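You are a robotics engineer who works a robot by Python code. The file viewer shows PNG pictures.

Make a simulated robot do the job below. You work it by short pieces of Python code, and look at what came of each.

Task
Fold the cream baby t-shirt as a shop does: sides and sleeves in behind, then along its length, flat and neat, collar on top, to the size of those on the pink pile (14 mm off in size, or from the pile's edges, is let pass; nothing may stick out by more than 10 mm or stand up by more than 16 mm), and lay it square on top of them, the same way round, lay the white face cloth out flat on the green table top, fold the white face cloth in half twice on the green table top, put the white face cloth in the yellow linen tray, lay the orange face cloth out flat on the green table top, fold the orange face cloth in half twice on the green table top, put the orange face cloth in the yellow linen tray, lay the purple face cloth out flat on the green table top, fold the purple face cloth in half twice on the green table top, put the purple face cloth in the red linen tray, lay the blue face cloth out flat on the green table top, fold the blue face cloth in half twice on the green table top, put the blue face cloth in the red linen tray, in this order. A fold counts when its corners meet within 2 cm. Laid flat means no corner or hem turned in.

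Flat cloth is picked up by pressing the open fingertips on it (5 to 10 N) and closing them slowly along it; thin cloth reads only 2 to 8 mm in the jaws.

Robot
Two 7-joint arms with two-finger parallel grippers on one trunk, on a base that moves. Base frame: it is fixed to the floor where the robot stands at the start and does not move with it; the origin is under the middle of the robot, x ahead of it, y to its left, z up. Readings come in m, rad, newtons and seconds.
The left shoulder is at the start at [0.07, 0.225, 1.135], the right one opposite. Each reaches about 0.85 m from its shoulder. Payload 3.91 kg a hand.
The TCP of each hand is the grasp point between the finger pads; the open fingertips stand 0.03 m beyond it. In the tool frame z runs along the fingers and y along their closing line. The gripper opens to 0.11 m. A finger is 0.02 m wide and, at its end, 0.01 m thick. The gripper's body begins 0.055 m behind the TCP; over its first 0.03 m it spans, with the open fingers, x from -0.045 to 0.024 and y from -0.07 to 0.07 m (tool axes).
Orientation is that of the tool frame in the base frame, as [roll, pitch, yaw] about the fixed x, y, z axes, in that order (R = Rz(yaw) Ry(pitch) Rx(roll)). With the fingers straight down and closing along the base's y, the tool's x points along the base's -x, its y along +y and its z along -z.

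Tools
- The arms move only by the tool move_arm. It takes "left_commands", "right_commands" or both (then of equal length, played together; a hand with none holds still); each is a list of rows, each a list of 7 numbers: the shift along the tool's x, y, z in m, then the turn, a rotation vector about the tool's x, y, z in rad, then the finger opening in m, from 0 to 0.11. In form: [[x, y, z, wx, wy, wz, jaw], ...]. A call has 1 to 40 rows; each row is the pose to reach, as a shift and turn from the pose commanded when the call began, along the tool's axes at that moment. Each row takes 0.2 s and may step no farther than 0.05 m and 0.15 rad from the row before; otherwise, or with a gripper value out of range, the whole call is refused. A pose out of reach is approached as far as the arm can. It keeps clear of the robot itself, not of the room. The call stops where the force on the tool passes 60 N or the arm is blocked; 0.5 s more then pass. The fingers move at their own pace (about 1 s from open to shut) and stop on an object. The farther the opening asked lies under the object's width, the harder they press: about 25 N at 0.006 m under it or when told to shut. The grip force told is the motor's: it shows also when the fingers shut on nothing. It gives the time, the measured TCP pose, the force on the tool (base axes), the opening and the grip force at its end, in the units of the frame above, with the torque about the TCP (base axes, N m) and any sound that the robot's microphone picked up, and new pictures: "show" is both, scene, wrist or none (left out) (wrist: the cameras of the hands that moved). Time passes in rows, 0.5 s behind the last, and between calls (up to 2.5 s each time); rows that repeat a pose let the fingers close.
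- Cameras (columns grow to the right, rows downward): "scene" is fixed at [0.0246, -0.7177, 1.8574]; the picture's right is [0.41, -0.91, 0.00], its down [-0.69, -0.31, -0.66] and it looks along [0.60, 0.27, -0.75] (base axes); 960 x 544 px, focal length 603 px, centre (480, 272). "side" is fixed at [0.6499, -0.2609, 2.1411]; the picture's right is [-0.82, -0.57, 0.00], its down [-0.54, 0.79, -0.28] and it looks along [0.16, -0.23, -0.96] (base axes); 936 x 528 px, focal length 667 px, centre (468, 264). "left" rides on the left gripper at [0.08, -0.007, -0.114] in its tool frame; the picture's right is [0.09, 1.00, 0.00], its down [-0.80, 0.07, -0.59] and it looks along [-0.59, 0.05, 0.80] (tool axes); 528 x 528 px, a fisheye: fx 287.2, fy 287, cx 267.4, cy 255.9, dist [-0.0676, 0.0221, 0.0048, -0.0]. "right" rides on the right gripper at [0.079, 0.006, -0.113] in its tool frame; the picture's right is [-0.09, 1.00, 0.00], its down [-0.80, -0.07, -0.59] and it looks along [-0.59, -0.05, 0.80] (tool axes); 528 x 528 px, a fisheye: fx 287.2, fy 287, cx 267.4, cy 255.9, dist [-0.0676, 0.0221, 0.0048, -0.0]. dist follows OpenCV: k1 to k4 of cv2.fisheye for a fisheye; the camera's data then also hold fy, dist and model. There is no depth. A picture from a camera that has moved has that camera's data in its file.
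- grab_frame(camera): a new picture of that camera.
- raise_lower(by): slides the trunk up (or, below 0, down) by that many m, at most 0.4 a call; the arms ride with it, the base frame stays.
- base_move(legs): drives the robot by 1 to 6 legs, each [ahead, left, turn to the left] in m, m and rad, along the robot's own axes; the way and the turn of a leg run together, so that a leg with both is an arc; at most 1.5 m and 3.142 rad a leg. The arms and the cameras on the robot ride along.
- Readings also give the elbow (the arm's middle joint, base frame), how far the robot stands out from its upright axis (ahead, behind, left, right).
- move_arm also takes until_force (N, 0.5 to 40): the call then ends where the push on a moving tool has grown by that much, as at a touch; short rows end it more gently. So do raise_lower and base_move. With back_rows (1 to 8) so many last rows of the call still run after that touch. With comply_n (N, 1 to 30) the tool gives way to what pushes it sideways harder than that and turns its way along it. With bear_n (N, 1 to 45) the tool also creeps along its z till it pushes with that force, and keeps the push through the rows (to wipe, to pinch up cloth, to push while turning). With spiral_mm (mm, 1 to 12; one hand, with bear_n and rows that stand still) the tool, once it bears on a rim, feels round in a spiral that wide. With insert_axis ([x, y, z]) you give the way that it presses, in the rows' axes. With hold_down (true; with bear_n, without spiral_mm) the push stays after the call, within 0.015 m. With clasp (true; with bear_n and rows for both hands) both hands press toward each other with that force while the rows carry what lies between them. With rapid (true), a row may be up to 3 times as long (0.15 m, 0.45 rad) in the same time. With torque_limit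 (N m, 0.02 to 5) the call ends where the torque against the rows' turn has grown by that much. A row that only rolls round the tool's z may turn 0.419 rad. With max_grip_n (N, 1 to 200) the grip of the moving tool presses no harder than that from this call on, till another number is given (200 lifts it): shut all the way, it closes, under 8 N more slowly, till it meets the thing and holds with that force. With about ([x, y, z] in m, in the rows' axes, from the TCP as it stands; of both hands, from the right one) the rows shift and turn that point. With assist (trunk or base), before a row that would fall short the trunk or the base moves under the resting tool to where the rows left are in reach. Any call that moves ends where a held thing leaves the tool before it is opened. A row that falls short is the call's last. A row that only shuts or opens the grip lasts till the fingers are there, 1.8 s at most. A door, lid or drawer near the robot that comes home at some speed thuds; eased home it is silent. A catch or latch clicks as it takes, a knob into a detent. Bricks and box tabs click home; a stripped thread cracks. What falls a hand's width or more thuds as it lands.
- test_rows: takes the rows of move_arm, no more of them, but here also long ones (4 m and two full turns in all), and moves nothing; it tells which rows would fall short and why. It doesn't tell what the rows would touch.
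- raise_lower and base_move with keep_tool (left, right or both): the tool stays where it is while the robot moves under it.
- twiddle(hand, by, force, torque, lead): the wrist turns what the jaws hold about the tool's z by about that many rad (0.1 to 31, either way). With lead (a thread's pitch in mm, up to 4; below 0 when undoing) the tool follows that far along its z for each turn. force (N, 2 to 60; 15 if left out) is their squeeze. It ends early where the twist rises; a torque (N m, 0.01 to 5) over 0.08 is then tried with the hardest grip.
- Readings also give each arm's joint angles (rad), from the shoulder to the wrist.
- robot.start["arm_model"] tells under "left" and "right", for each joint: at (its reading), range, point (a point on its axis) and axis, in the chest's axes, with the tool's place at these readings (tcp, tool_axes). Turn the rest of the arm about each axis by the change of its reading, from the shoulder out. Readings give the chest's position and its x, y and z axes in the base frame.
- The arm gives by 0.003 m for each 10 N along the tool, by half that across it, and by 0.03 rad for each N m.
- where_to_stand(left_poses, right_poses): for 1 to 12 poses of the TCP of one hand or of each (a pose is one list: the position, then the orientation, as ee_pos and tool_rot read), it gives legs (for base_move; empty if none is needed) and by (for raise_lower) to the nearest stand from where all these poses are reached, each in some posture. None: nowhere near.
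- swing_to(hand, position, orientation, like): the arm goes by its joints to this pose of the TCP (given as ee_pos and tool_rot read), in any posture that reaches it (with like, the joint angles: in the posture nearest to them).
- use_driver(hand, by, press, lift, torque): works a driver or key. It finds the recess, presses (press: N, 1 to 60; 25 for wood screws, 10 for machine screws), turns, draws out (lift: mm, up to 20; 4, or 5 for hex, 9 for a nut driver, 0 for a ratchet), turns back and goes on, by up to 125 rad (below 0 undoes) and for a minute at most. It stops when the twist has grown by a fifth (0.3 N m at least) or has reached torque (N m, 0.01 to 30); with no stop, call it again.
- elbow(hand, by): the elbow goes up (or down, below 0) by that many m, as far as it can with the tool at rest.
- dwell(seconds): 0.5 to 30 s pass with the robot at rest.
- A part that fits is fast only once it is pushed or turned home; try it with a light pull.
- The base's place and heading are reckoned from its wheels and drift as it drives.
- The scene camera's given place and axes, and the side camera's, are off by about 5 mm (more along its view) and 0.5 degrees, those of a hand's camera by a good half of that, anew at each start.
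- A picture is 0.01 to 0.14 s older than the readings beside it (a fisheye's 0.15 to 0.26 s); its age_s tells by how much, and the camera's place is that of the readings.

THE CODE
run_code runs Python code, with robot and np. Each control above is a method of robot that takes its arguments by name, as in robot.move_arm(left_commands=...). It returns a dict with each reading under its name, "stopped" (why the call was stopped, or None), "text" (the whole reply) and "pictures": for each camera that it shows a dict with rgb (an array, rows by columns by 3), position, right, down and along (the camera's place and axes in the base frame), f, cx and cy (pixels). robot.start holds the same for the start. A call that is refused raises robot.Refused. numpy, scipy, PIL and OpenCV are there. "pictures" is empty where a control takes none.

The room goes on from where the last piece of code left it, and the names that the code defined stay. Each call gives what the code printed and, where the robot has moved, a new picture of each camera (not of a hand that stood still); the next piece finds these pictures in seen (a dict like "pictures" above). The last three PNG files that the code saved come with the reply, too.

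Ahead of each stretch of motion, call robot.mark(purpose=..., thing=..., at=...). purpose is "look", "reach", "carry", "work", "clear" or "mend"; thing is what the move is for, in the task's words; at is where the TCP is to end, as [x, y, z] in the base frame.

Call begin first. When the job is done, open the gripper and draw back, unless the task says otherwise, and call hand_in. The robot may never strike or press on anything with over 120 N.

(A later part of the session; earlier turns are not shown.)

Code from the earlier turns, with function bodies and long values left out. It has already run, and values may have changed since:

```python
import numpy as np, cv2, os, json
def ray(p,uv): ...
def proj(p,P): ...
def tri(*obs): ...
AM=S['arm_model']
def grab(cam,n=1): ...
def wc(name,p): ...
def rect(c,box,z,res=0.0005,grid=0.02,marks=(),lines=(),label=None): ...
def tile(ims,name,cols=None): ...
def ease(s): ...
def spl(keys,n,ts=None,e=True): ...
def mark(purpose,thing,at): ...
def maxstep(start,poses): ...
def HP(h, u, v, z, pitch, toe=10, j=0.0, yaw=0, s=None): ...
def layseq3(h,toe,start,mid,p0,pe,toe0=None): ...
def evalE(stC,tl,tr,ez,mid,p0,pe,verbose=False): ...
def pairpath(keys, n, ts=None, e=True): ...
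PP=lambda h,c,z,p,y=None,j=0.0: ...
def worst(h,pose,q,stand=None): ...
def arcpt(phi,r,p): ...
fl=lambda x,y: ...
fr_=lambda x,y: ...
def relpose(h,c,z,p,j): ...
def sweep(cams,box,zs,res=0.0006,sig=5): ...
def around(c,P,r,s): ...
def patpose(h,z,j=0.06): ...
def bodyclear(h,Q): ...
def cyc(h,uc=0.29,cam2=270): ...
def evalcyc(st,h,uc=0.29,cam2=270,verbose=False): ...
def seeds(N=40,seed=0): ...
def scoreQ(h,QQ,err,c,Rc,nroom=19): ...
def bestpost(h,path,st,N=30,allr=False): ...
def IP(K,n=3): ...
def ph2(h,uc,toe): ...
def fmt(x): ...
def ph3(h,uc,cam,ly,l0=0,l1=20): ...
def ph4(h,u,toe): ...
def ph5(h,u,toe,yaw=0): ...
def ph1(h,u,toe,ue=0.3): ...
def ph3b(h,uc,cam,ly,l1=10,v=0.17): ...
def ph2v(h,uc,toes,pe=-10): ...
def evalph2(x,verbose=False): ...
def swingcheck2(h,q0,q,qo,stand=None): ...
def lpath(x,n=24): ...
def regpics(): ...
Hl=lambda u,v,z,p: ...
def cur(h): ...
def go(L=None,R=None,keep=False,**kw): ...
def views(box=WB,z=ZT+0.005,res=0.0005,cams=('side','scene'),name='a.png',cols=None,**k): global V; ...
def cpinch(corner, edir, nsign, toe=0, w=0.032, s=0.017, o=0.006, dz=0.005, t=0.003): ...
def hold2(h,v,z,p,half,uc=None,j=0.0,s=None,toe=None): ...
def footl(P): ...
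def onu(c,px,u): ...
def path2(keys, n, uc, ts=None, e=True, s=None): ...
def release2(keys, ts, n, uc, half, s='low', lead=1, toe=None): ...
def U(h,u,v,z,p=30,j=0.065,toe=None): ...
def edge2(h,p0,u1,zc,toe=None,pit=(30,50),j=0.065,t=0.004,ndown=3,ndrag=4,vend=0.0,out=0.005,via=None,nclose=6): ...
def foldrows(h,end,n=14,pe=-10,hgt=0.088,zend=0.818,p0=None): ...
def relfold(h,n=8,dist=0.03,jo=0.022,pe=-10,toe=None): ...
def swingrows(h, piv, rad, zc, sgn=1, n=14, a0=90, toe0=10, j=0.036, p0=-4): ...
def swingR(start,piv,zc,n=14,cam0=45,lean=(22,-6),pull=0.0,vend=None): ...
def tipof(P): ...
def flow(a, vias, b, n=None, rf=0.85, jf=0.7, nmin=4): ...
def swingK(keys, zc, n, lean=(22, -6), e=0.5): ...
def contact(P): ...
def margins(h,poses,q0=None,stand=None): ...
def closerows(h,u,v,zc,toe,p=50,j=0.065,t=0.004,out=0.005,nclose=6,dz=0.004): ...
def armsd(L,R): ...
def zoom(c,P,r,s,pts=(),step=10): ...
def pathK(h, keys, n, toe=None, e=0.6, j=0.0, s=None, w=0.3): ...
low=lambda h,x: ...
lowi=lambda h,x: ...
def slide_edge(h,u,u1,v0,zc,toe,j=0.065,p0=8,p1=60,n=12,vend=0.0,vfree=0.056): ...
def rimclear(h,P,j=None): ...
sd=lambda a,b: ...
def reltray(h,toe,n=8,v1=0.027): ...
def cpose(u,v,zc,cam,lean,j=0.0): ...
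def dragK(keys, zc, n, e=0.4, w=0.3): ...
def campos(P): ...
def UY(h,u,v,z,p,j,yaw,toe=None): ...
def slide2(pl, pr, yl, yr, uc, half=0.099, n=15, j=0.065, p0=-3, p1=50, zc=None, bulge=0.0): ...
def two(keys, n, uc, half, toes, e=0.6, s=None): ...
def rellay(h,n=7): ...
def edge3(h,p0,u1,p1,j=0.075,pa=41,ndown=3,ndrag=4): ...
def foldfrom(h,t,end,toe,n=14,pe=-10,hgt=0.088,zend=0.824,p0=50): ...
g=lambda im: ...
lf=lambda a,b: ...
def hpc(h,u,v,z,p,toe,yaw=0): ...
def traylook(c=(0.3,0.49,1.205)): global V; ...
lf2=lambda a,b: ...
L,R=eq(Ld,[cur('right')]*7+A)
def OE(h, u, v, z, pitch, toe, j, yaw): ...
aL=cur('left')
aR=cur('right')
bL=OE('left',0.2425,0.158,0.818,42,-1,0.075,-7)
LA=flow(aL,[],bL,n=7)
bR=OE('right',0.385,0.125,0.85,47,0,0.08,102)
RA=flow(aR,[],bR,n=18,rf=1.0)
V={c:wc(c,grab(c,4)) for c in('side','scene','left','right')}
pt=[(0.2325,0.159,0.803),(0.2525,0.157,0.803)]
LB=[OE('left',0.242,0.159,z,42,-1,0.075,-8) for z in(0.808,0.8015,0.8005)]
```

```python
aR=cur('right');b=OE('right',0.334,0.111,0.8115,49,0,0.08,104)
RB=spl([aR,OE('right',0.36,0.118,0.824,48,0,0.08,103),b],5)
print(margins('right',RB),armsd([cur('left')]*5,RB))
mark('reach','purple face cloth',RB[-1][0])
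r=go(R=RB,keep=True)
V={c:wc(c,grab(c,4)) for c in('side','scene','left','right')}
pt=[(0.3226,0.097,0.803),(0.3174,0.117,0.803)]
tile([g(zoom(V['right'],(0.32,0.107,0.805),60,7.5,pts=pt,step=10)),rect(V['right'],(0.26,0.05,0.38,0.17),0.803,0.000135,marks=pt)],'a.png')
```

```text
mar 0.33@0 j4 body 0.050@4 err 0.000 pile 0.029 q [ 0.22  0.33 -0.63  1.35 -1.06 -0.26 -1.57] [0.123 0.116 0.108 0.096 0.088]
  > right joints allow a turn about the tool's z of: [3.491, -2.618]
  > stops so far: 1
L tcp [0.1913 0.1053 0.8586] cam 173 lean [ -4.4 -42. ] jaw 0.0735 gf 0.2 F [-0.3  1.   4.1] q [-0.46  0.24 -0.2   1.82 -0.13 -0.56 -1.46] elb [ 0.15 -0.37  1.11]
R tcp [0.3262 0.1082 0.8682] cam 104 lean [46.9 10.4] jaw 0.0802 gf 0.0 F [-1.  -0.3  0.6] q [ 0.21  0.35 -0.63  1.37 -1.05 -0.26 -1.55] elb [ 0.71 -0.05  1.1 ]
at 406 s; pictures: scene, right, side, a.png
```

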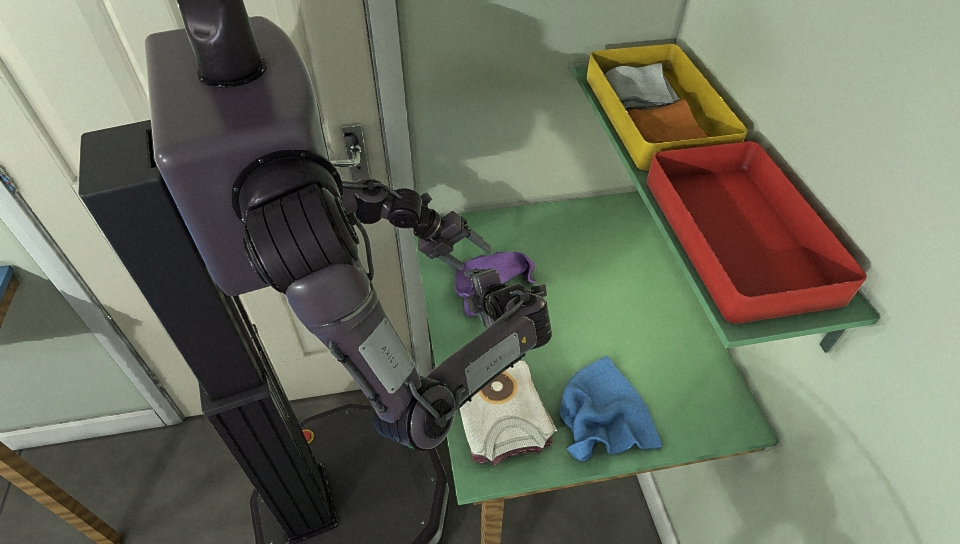

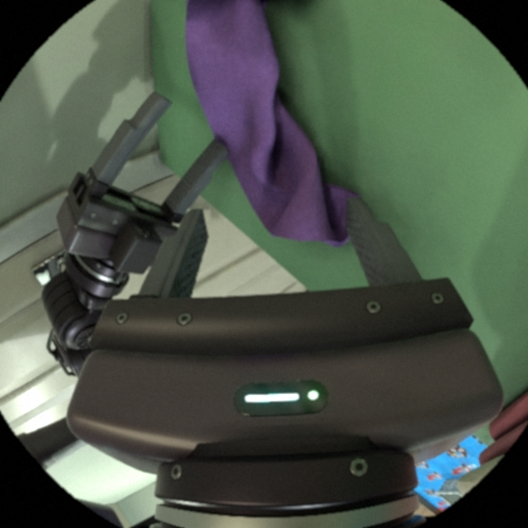

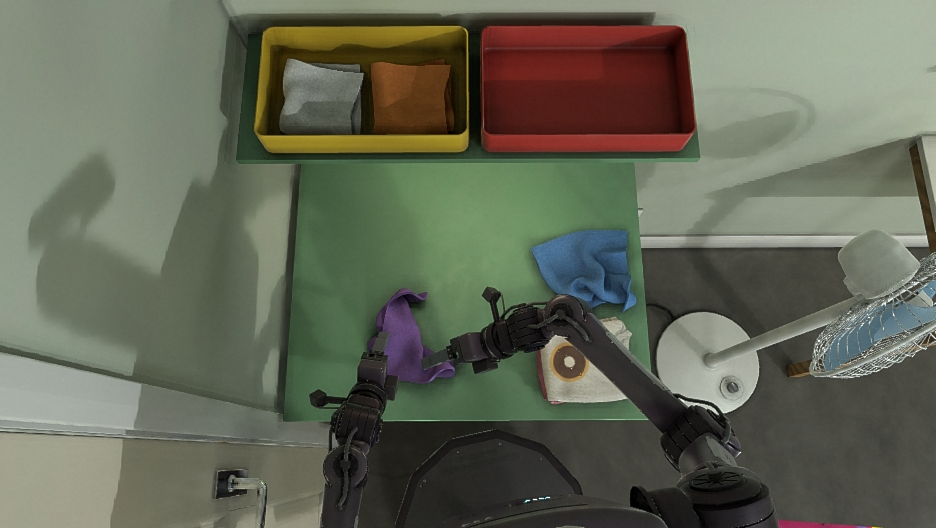

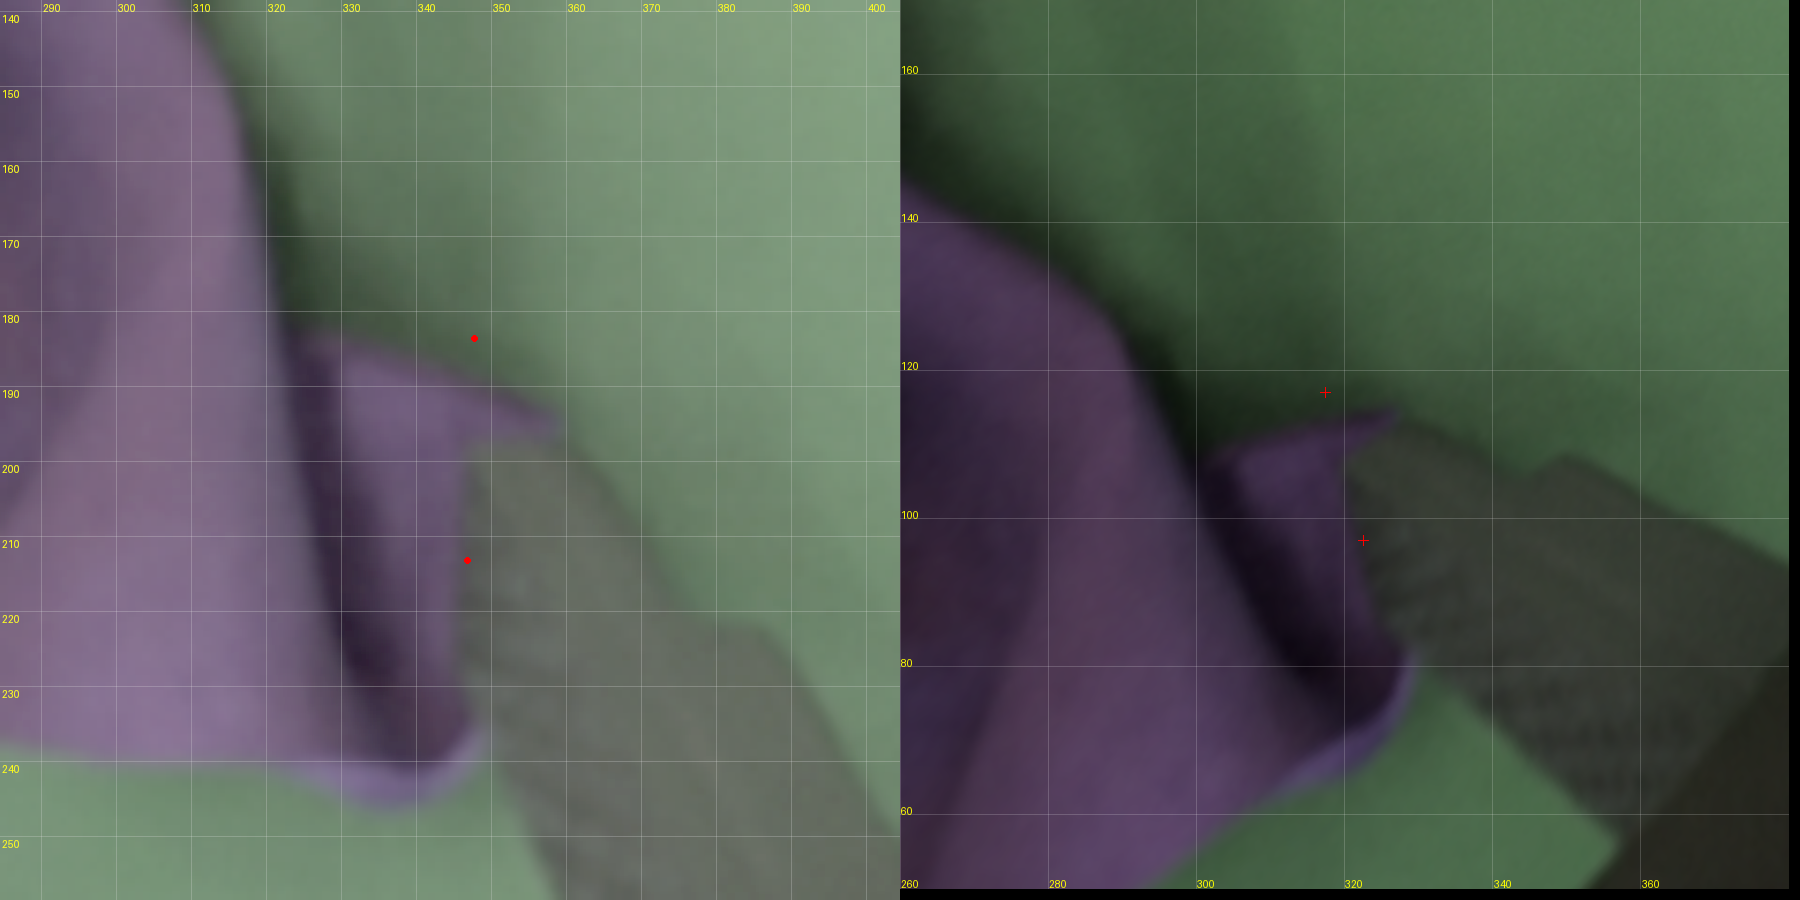

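```python
RC=[OE('right',0.326,0.107,0.8085,49,0,0.08,104),OE('right',0.320,0.1045,0.805,49,0,0.08,104),OE('right',0.3195,0.104,0.8005,49,0,0.08,104),OE('right',0.3195,0.104,0.8002,49,0,0.08,104)]
n=14;RD=[]
for i in range(1,n+1):
    t=i/n;s=0.5*ease(t)+0.5*t;y=0.25*ease(t)+0.75*t
    RD.append(OE('right',0.3195+(0.399-0.3195)*s,0.104-0.016*s,0.8002,49-4*s,0,0.08,104-96*y))
print(margins('right',RC+RD),maxstep(cur('right'),RC+RD),armsd([cur('left')]*18,RC+RD))
mark('work','purple face cloth',RD[-1][0])
r=go(R=RC+RD[:6],keep=True)
views(box=(0.14,0.0,0.44,0.28),z=0.806,res=0.0004,cams=('side','scene','left','right'),cols=2)
```

```text
mar 0.34@17 j1 body -0.002@17 err 0.000 pile 0.042 q [-0.48 -0.06 -0.63  1.67  0.73 -0.39 -1.66] 0.9605537662770894 [0.08  0.074 0.074 0.074 0.076 0.08  0.085 0.091 0.098 0.102 0.106 0.109 0.112 0.115 0.118 0.12  0.122 0.123]
  > right joints allow a turn about the tool's z of: [1.396, -2.793]
  > stops so far: 1
L tcp [0.1911 0.1046 0.8586] cam 173 lean [ -4.4 -42. ] jaw 0.0737 gf 0.0 F [-0.9 -1.   4.9] q [-0.46  0.24 -0.2   1.82 -0.13 -0.57 -1.46] elb [ 0.15 -0.36  1.11]
R tcp [0.3427 0.1009 0.8569] cam 64 lean [ 41.6 -18.8] jaw 0.0798 gf 0.1 F [-2.5 -1.   3.1] q [-0.25  0.3  -0.55  1.69 -0.34 -0.46 -1.52] elb [ 0.72 -0.18  1.1 ]
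at 408 s; pictures: scene, right, side, a.png
```

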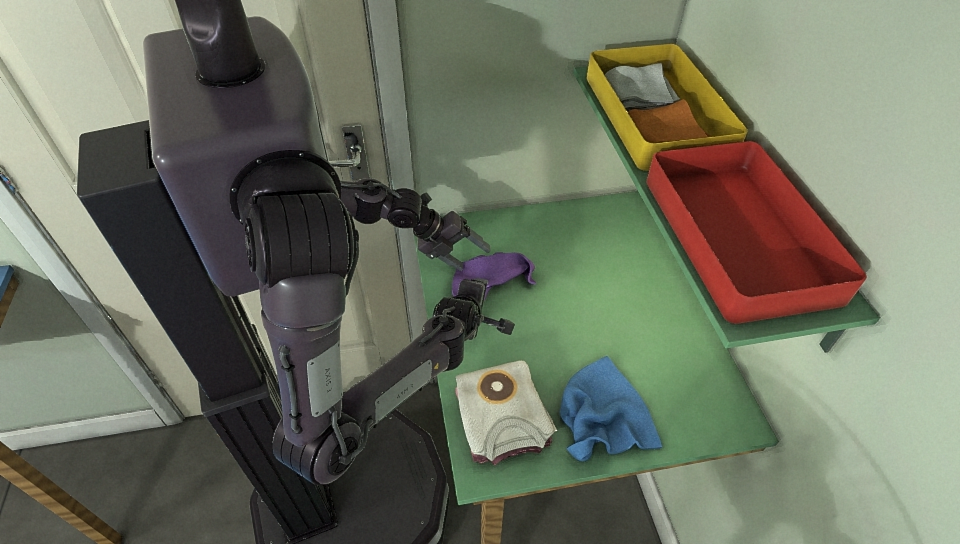

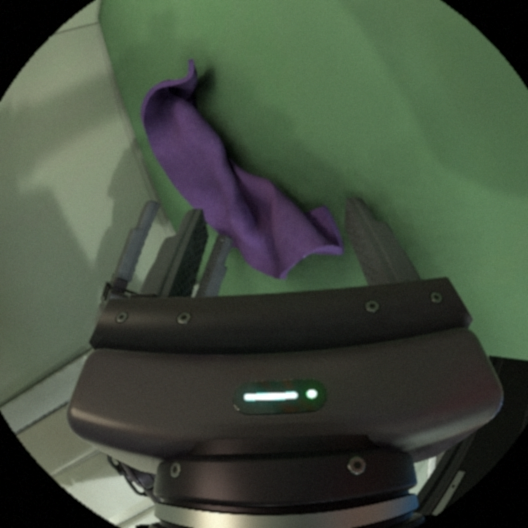

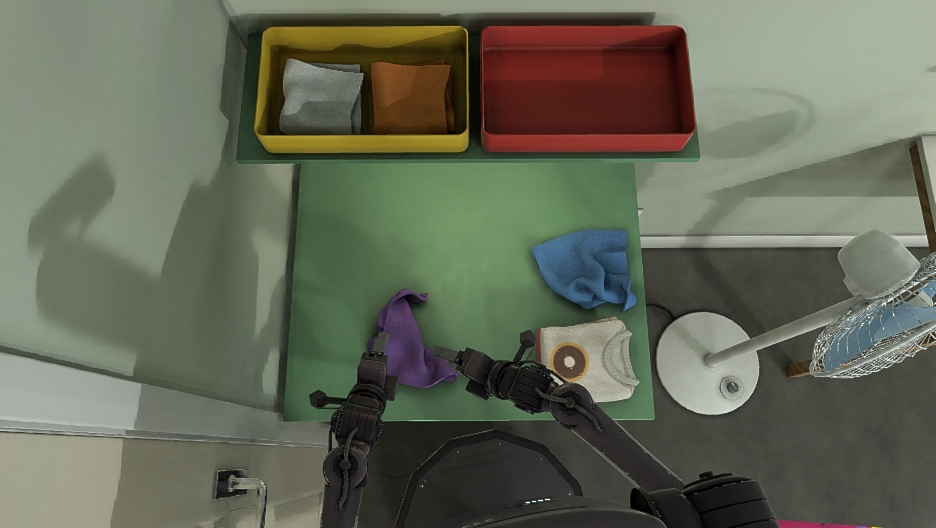

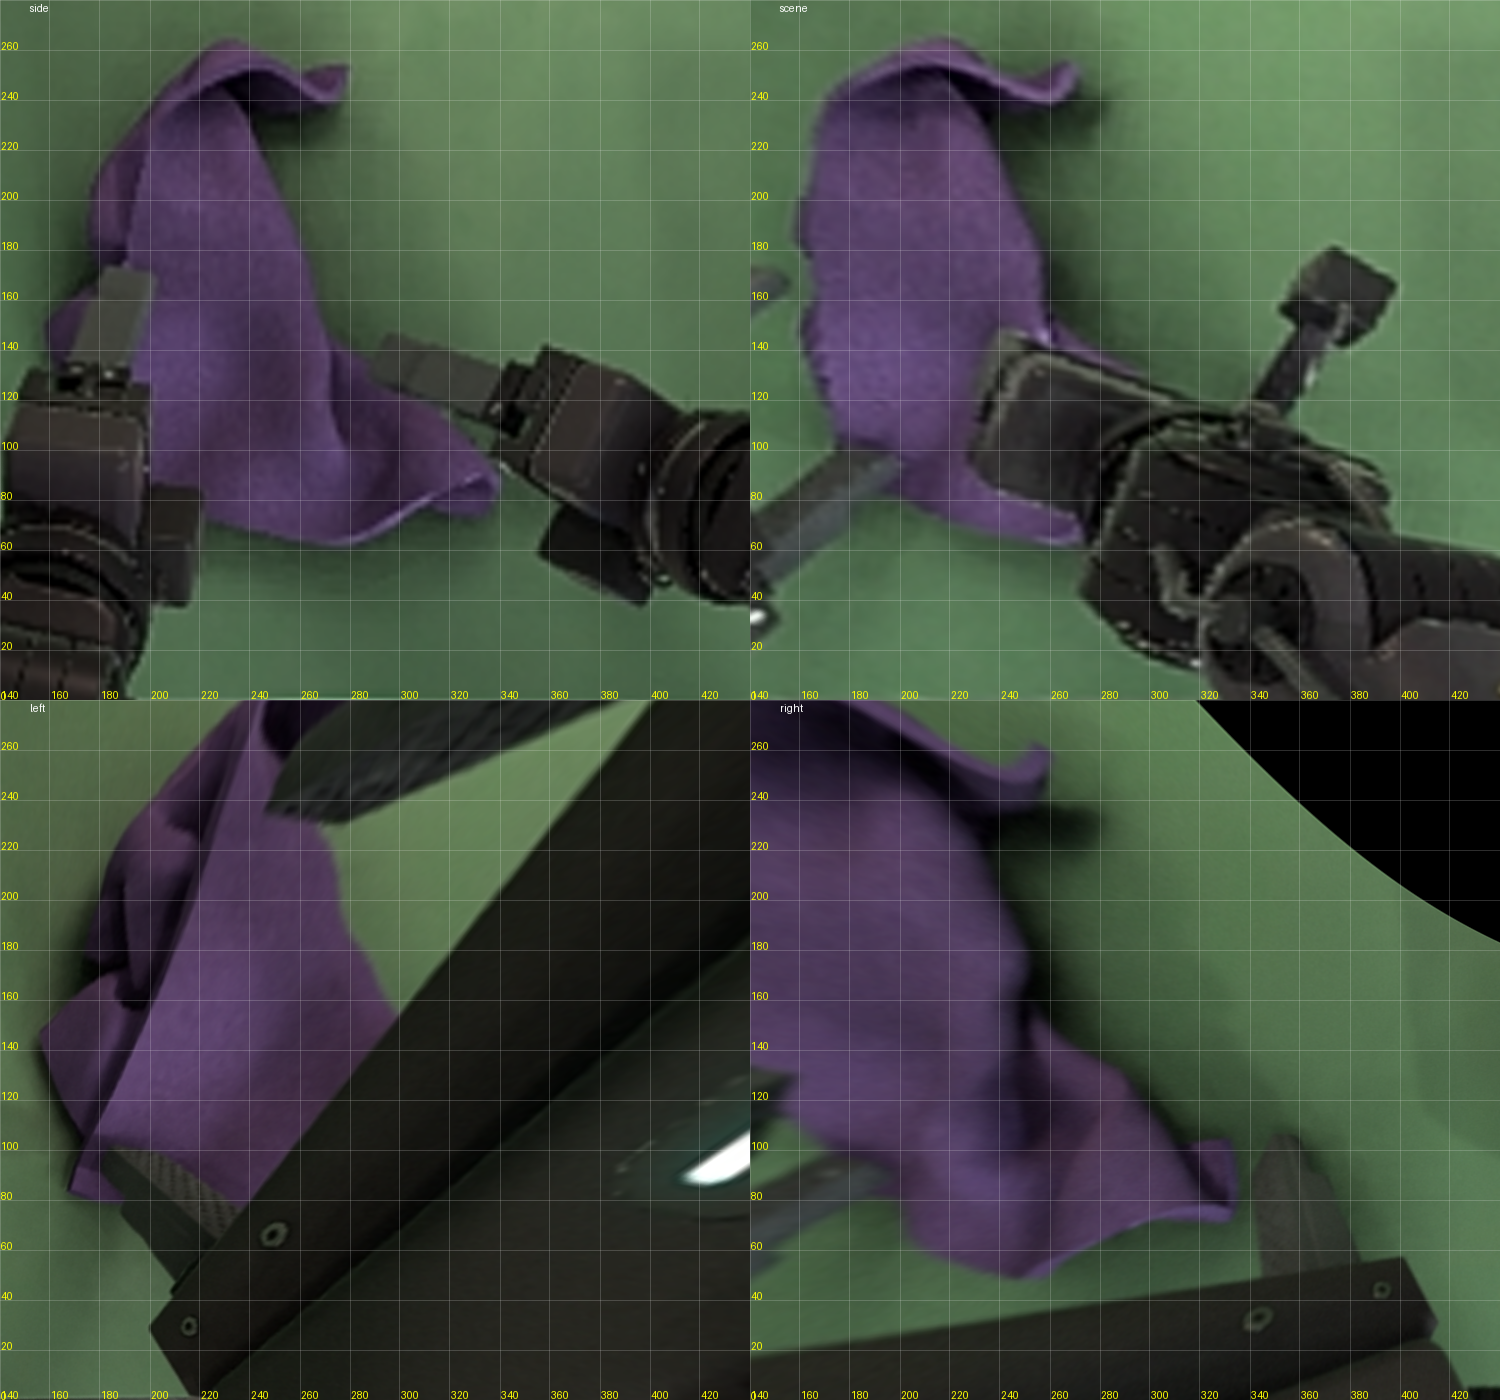

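```python
V={c:wc(c,grab(c,8)) for c in('side','scene','left','right')}
tile([g(zoom(V['right'],(0.305,0.09,0.815),60,7.5,step=10)),g(zoom(V['side'],(0.29,0.09,0.815),37,12,step=10))],'a.png')
tile([g(zoom(V['left'],(0.19,0.12,0.81),80,6,step=10)),g(zoom(V['scene'],(0.22,0.16,0.815),55,8,step=10))],'b.png')
```

```text
at 408 s; pictures: a.png, b.png
```

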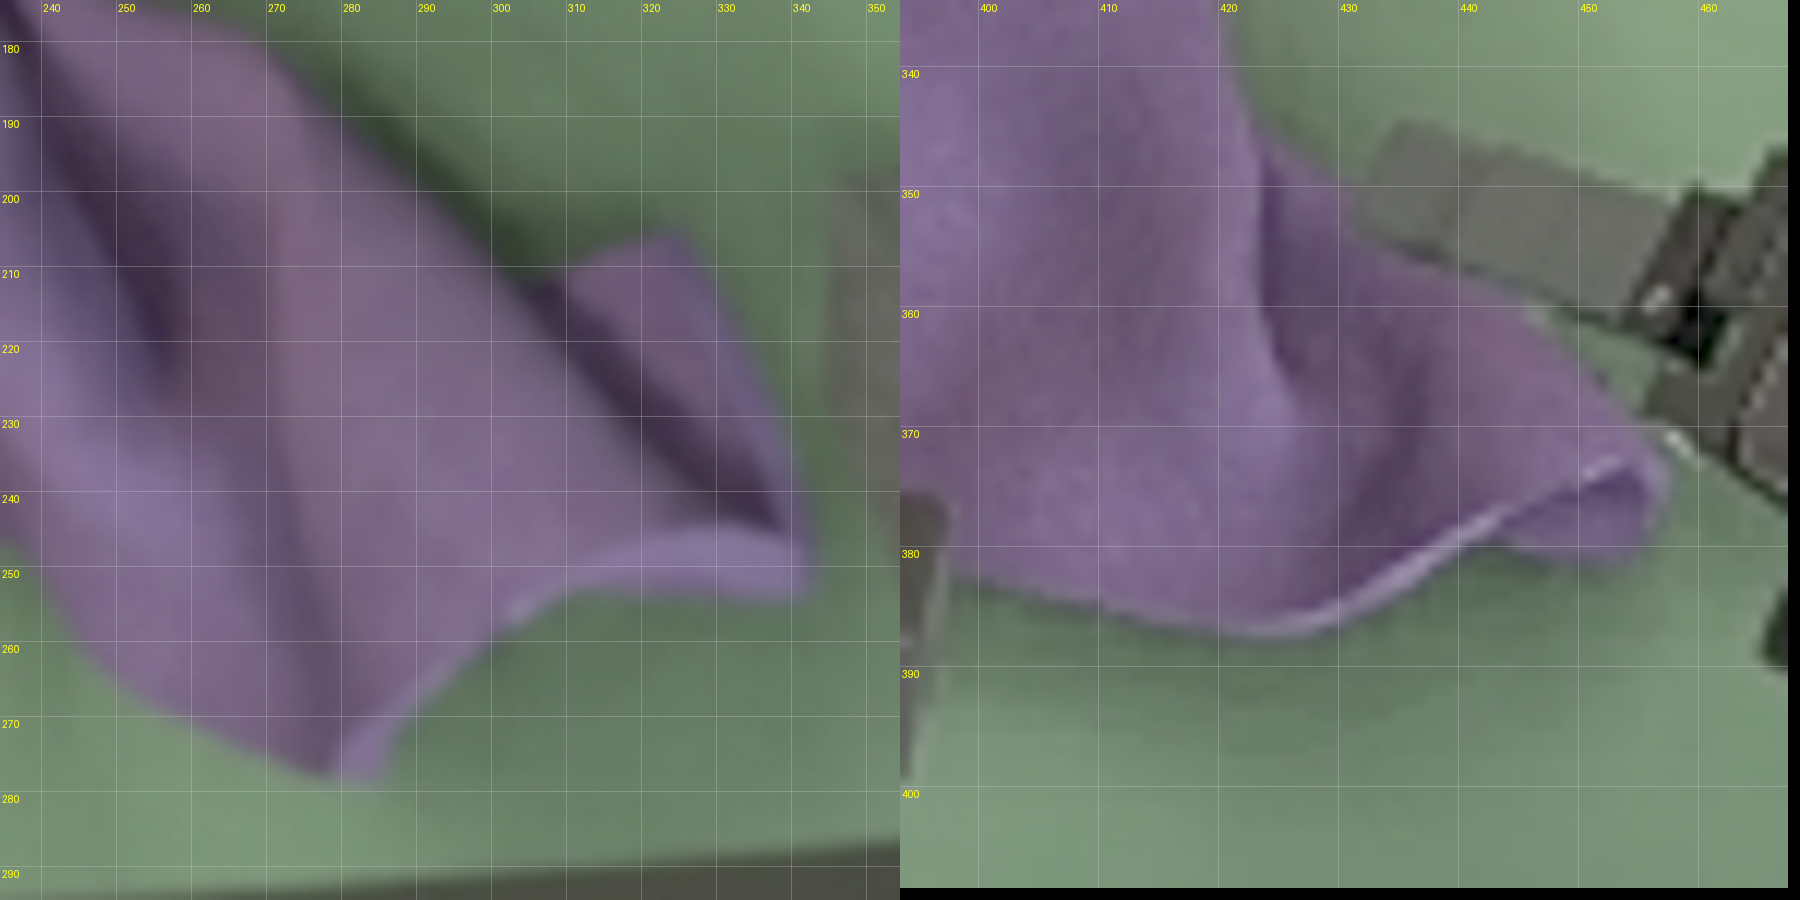

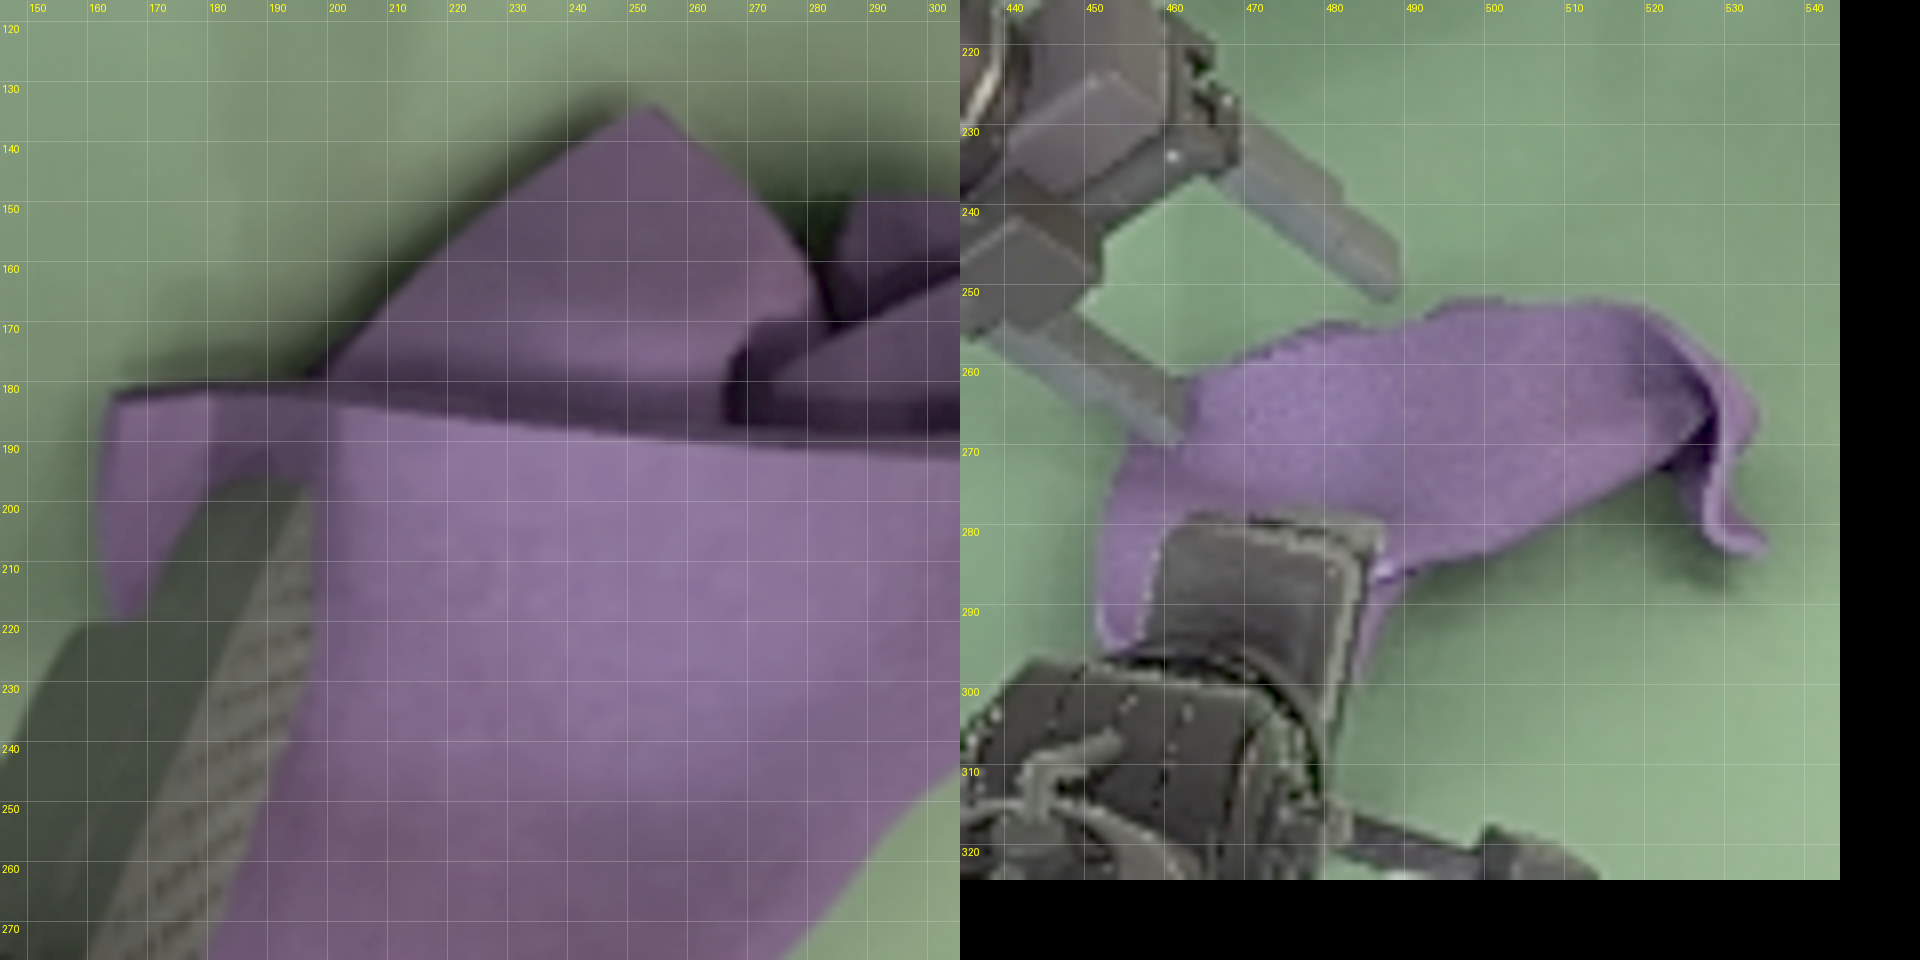

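```python
print(np.round(AM['left']['lo'],2),np.round(AM['left']['hi'],2));print(np.round(AM['right']['lo'],2),np.round(AM['right']['hi'],2))
E0=(0.25,0.245,0.82)
tile([g(zoom(V['right'],E0,40,8,step=10)),g(zoom(V['side'],E0,27,12,step=10)),g(zoom(V['scene'],E0,27,12,step=10))],'a.png')
```

```text
[-1.15 -0.4  -2.57  0.03 -1.47 -2.01 -3.  ] [2.97 2.57 2.57 2.51 1.47 2.01 3.  ]
[-1.15 -0.4  -2.57  0.03 -1.47 -2.01 -3.  ] [2.97 2.57 2.57 2.51 1.47 2.01 3.  ]
at 408 s; pictures: a.png
```

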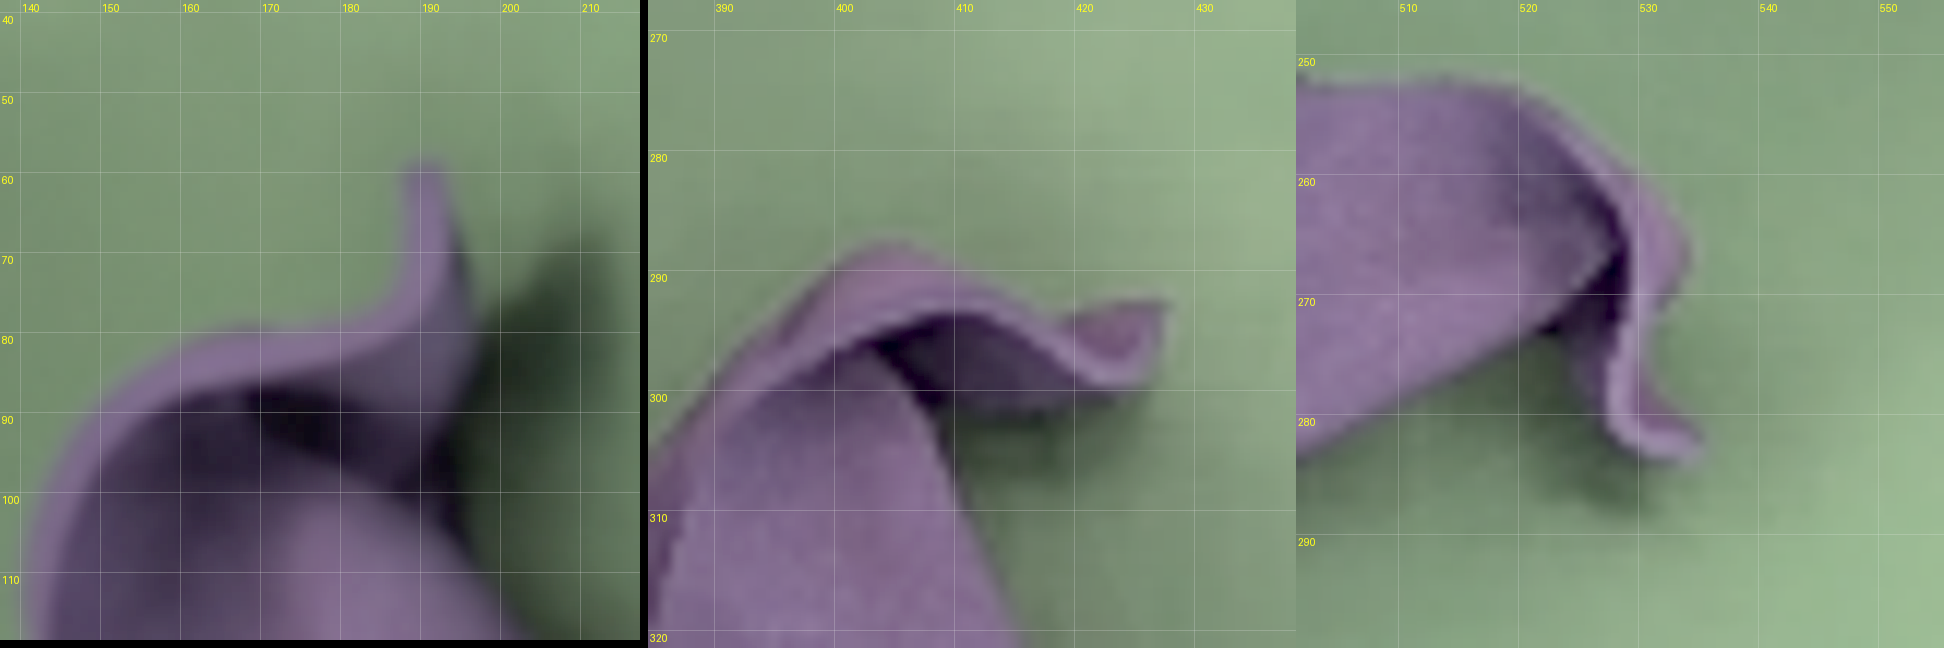

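```python
c=V['right'];s=V['side'];k=V['scene']
def hemtri(ca,pa,others):
    # point pa in camera ca against polylines in the other cameras
    o,d=ray(ca,pa);ts=np.linspace(0,2.0,8000);P=o+ts[:,None]*d;P=P[(P[:,2]>0.795)&(P[:,2]<0.87)];e=0
    for cb,pl in others:
        pl=np.array(pl,float);pl=np.concatenate([np.linspace(a,b,20) for a,b in zip(pl[:-1],pl[1:])]);q=proj(cb,P);sc=np.linalg.norm(P.mean(0)-cb['position'])/cb['f']
        e=e+(np.linalg.norm(q[:,None]-pl[None],axis=-1).min(1)*sc)**2
    i=e.argmin();return np.round(P[i],4),round(float(np.sqrt(e[i])),4)
hs=[(391,302),(396,298.5),(402,295),(409,292.8),(414,293.5),(419,297),(423,299.2),(426,298),(427,293)]
hk=[(515,252.5),(521,254),(526,259),(529,265),(529,272),(528,279),(529,282),(532,283.3),(535,282)]
for p in[(190.5,59),(190.5,70),(189.5,78),(184,81),(175,82),(165,83),(155,87),(147,96),(143,108)]:
    print(p,hemtri(c,p,[(s,hs),(k,hk)]))
print(tri((c,(190.5,59)),(s,(427,293)),(k,(535,282))))
hs2=[(427,293),(426,298),(424,300),(417,302),(409,301)]
for p in[(194,68),(196.5,78),(194,88),(192,95)]:print('low',p,hemtri(c,p,[(s,hs2)]))
```

```text
(190.5, 59) (array([0.2779, 0.2476, 0.8187]), 0.0003)
(190.5, 70) (array([0.2758, 0.2377, 0.8214]), 0.0011)
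(189.5, 78) (array([0.2651, 0.236 , 0.8186]), 0.0037)
(184, 81) (array([0.2353, 0.2503, 0.8073]), 0.0025)
(175, 82) (array([0.2401, 0.2486, 0.8187]), 0.0029)
(165, 83) (array([0.2596, 0.2391, 0.8376]), 0.0009)
(155, 87) (array([0.2573, 0.2389, 0.8458]), 0.0014)
(147, 96) (array([0.2397, 0.2413, 0.8479]), 0.001)
(143, 108) (array([0.2279, 0.2362, 0.8507]), 0.0005)
(array([0.2776, 0.2495, 0.8188]), [np.float64(0.0015551816231719655), np.float64(0.0009476084555859964), np.float64(0.0011879271230462595)])
low (194, 68) (array([0.2759, 0.2391, 0.8178]), 0.0001)
low (196.5, 78) (array([0.2656, 0.2345, 0.8128]), 0.0002)
low (194, 88) (array([0.2438, 0.2359, 0.8055]), 0.0001)
low (192, 95) (array([0.2399, 0.2308, 0.8079]), 0.0051)
at 408 s; pictures: none, as the robot has not moved
```

```python
aR=cur('right')
def EP_(d,j=0.04,tip=(0.254,0.239,0.8135),pitch=6,toe=45,yaw=12):
    p,R,_=HP('right',*tip,pitch,toe,j,yaw);return (p-R[:,2]*d,R,j)
b=EP_(0.05)
RA=flow(aR,[tipof(aR)+[0.004,0.02,0.022],(0.32,0.2,0.868)],b,n=10,jf=0.9)
print(margins('right',RA+[EP_(0)]),maxstep(aR,RA),armsd([cur('left')]*11,RA+[EP_(0)]))
print([np.round(low('right',x),3) for x in RA])
mark('mend','purple face cloth',RA[-1][0])
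r=go(R=RA,keep=True)
V={c:wc(c,grab(c,5)) for c in('side','scene','left','right')}
p,R,j=EP_(0);pt=[p+R@np.array([x,y,0.03]) for x in(-0.01,0.01) for y in(-0.02,0.02)]
tile([g(zoom(V['right'],(0.255,0.238,0.82),75,6,pts=pt,step=10)),g(zoom(V['side'],E0,37,12,pts=pt,step=10))],'a.png')
```

```text
mar 0.28@7 j4 body 0.021@10 err 0.000 pile 0.044 q [ 0.56 -0.09 -0.13  0.52 -0.95 -0.57 -0.71] 1.103727178508905 [0.105 0.11  0.113 0.118 0.125 0.133 0.137 0.137 0.137 0.137 0.113]
[array([0.351, 0.098, 0.809]), array([0.35 , 0.103, 0.823]), array([0.348, 0.112, 0.834]), array([0.343, 0.128, 0.843]), array([0.338, 0.149, 0.851]), array([0.332, 0.169, 0.856]), array([0.322, 0.185, 0.858]), array([0.311, 0.199, 0.855]), array([0.301, 0.21 , 0.85 ]), array([0.295, 0.215, 0.846])]
Traceback (most recent call last):
  File "code251", line 10, in <module>
    r=go(R=RA,keep=True)
  File "code126", line 7, in go
    r=_go0(L,R,**kw)
  File "code16", line 58, in go
    r=robot.move_arm(**a,**kw);upd(r)
Refused: row 4 steps farther than a row can; nothing moved
at 408 s; pictures: scene, side
```

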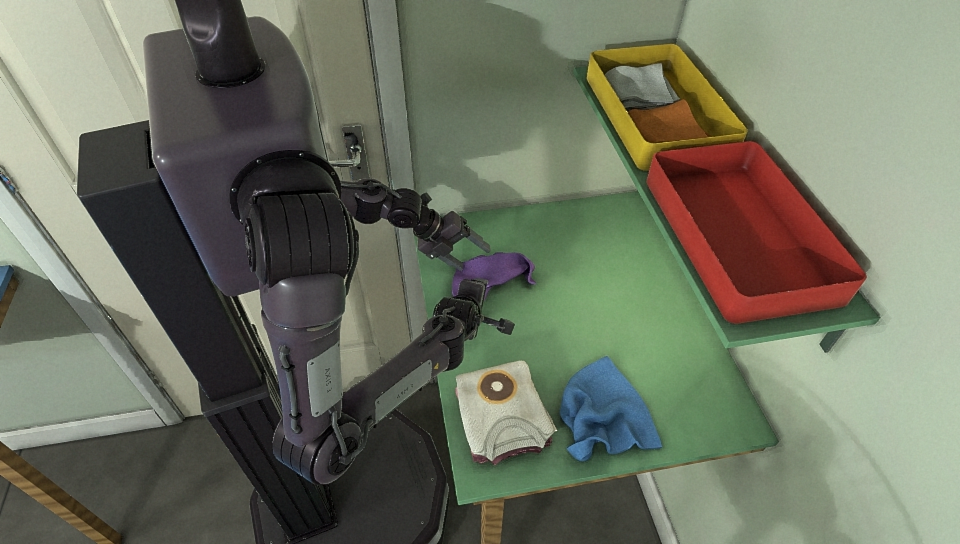

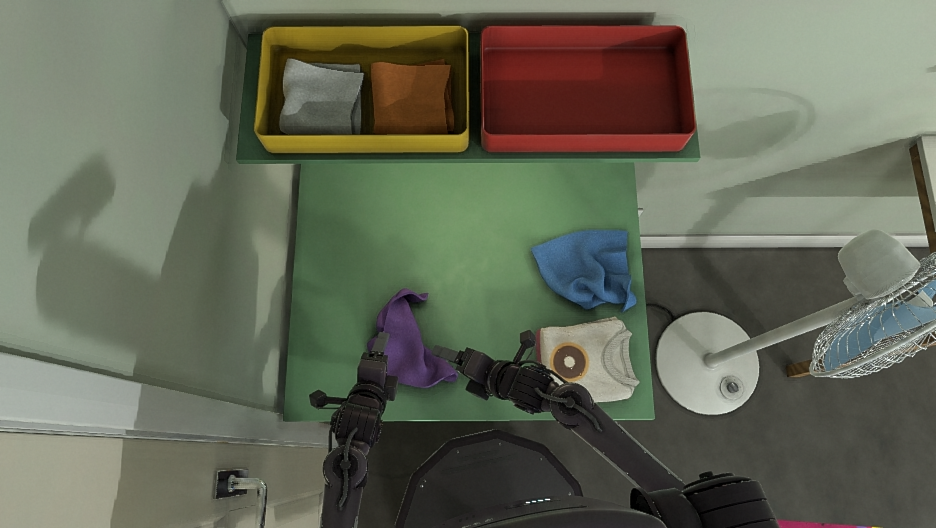

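```python
RA=flow(aR,[tipof(aR)+[0.006,0.02,0.022],(0.325,0.2,0.868)],b,n=11,jf=0.9,rf=0.95)
print(margins('right',RA+[EP_(0)]),maxstep(aR,RA))
mark('mend','purple face cloth',RA[-1][0])
r=go(R=RA,keep=True)
V={c:wc(c,grab(c,5)) for c in('side','scene','left','right')}
p,R,j=EP_(0);pt=[p+R@np.array([x,y,0.03]) for x in(-0.01,0.01) for y in(-0.02,0.02)]
tile([g(zoom(V['right'],(0.255,0.238,0.82),75,6,pts=pt,step=10)),g(zoom(V['side'],E0,37,12,pts=pt,step=10))],'a.png')
```

```text
mar 0.31@11 j1 body 0.021@11 err 0.000 pile 0.045 q [ 0.56 -0.09 -0.13  0.52 -0.95 -0.57 -0.71] 0.8987831883356109
  > right joints allow a turn about the tool's z of: [1.047, -4.189]
  > stops so far: 1
L tcp [0.1908 0.1047 0.8585] cam 173 lean [ -4.5 -42. ] jaw 0.0737 gf 0.0 F [ 0.5 -1.9  5.4] q [-0.46  0.24 -0.2   1.82 -0.13 -0.57 -1.46] elb [ 0.15 -0.37  1.11]
R tcp [0.3111 0.2447 0.8693] cam 18 lean [44.9  4.5] jaw 0.0403 gf 0.1 F [-0.9 -1.3  1.8] q [ 0.44 -0.01 -0.1   0.84 -1.13 -0.66 -0.51] elb [ 0.6  -0.01  1.12]
at 411 s; pictures: scene, right, side, a.png
```

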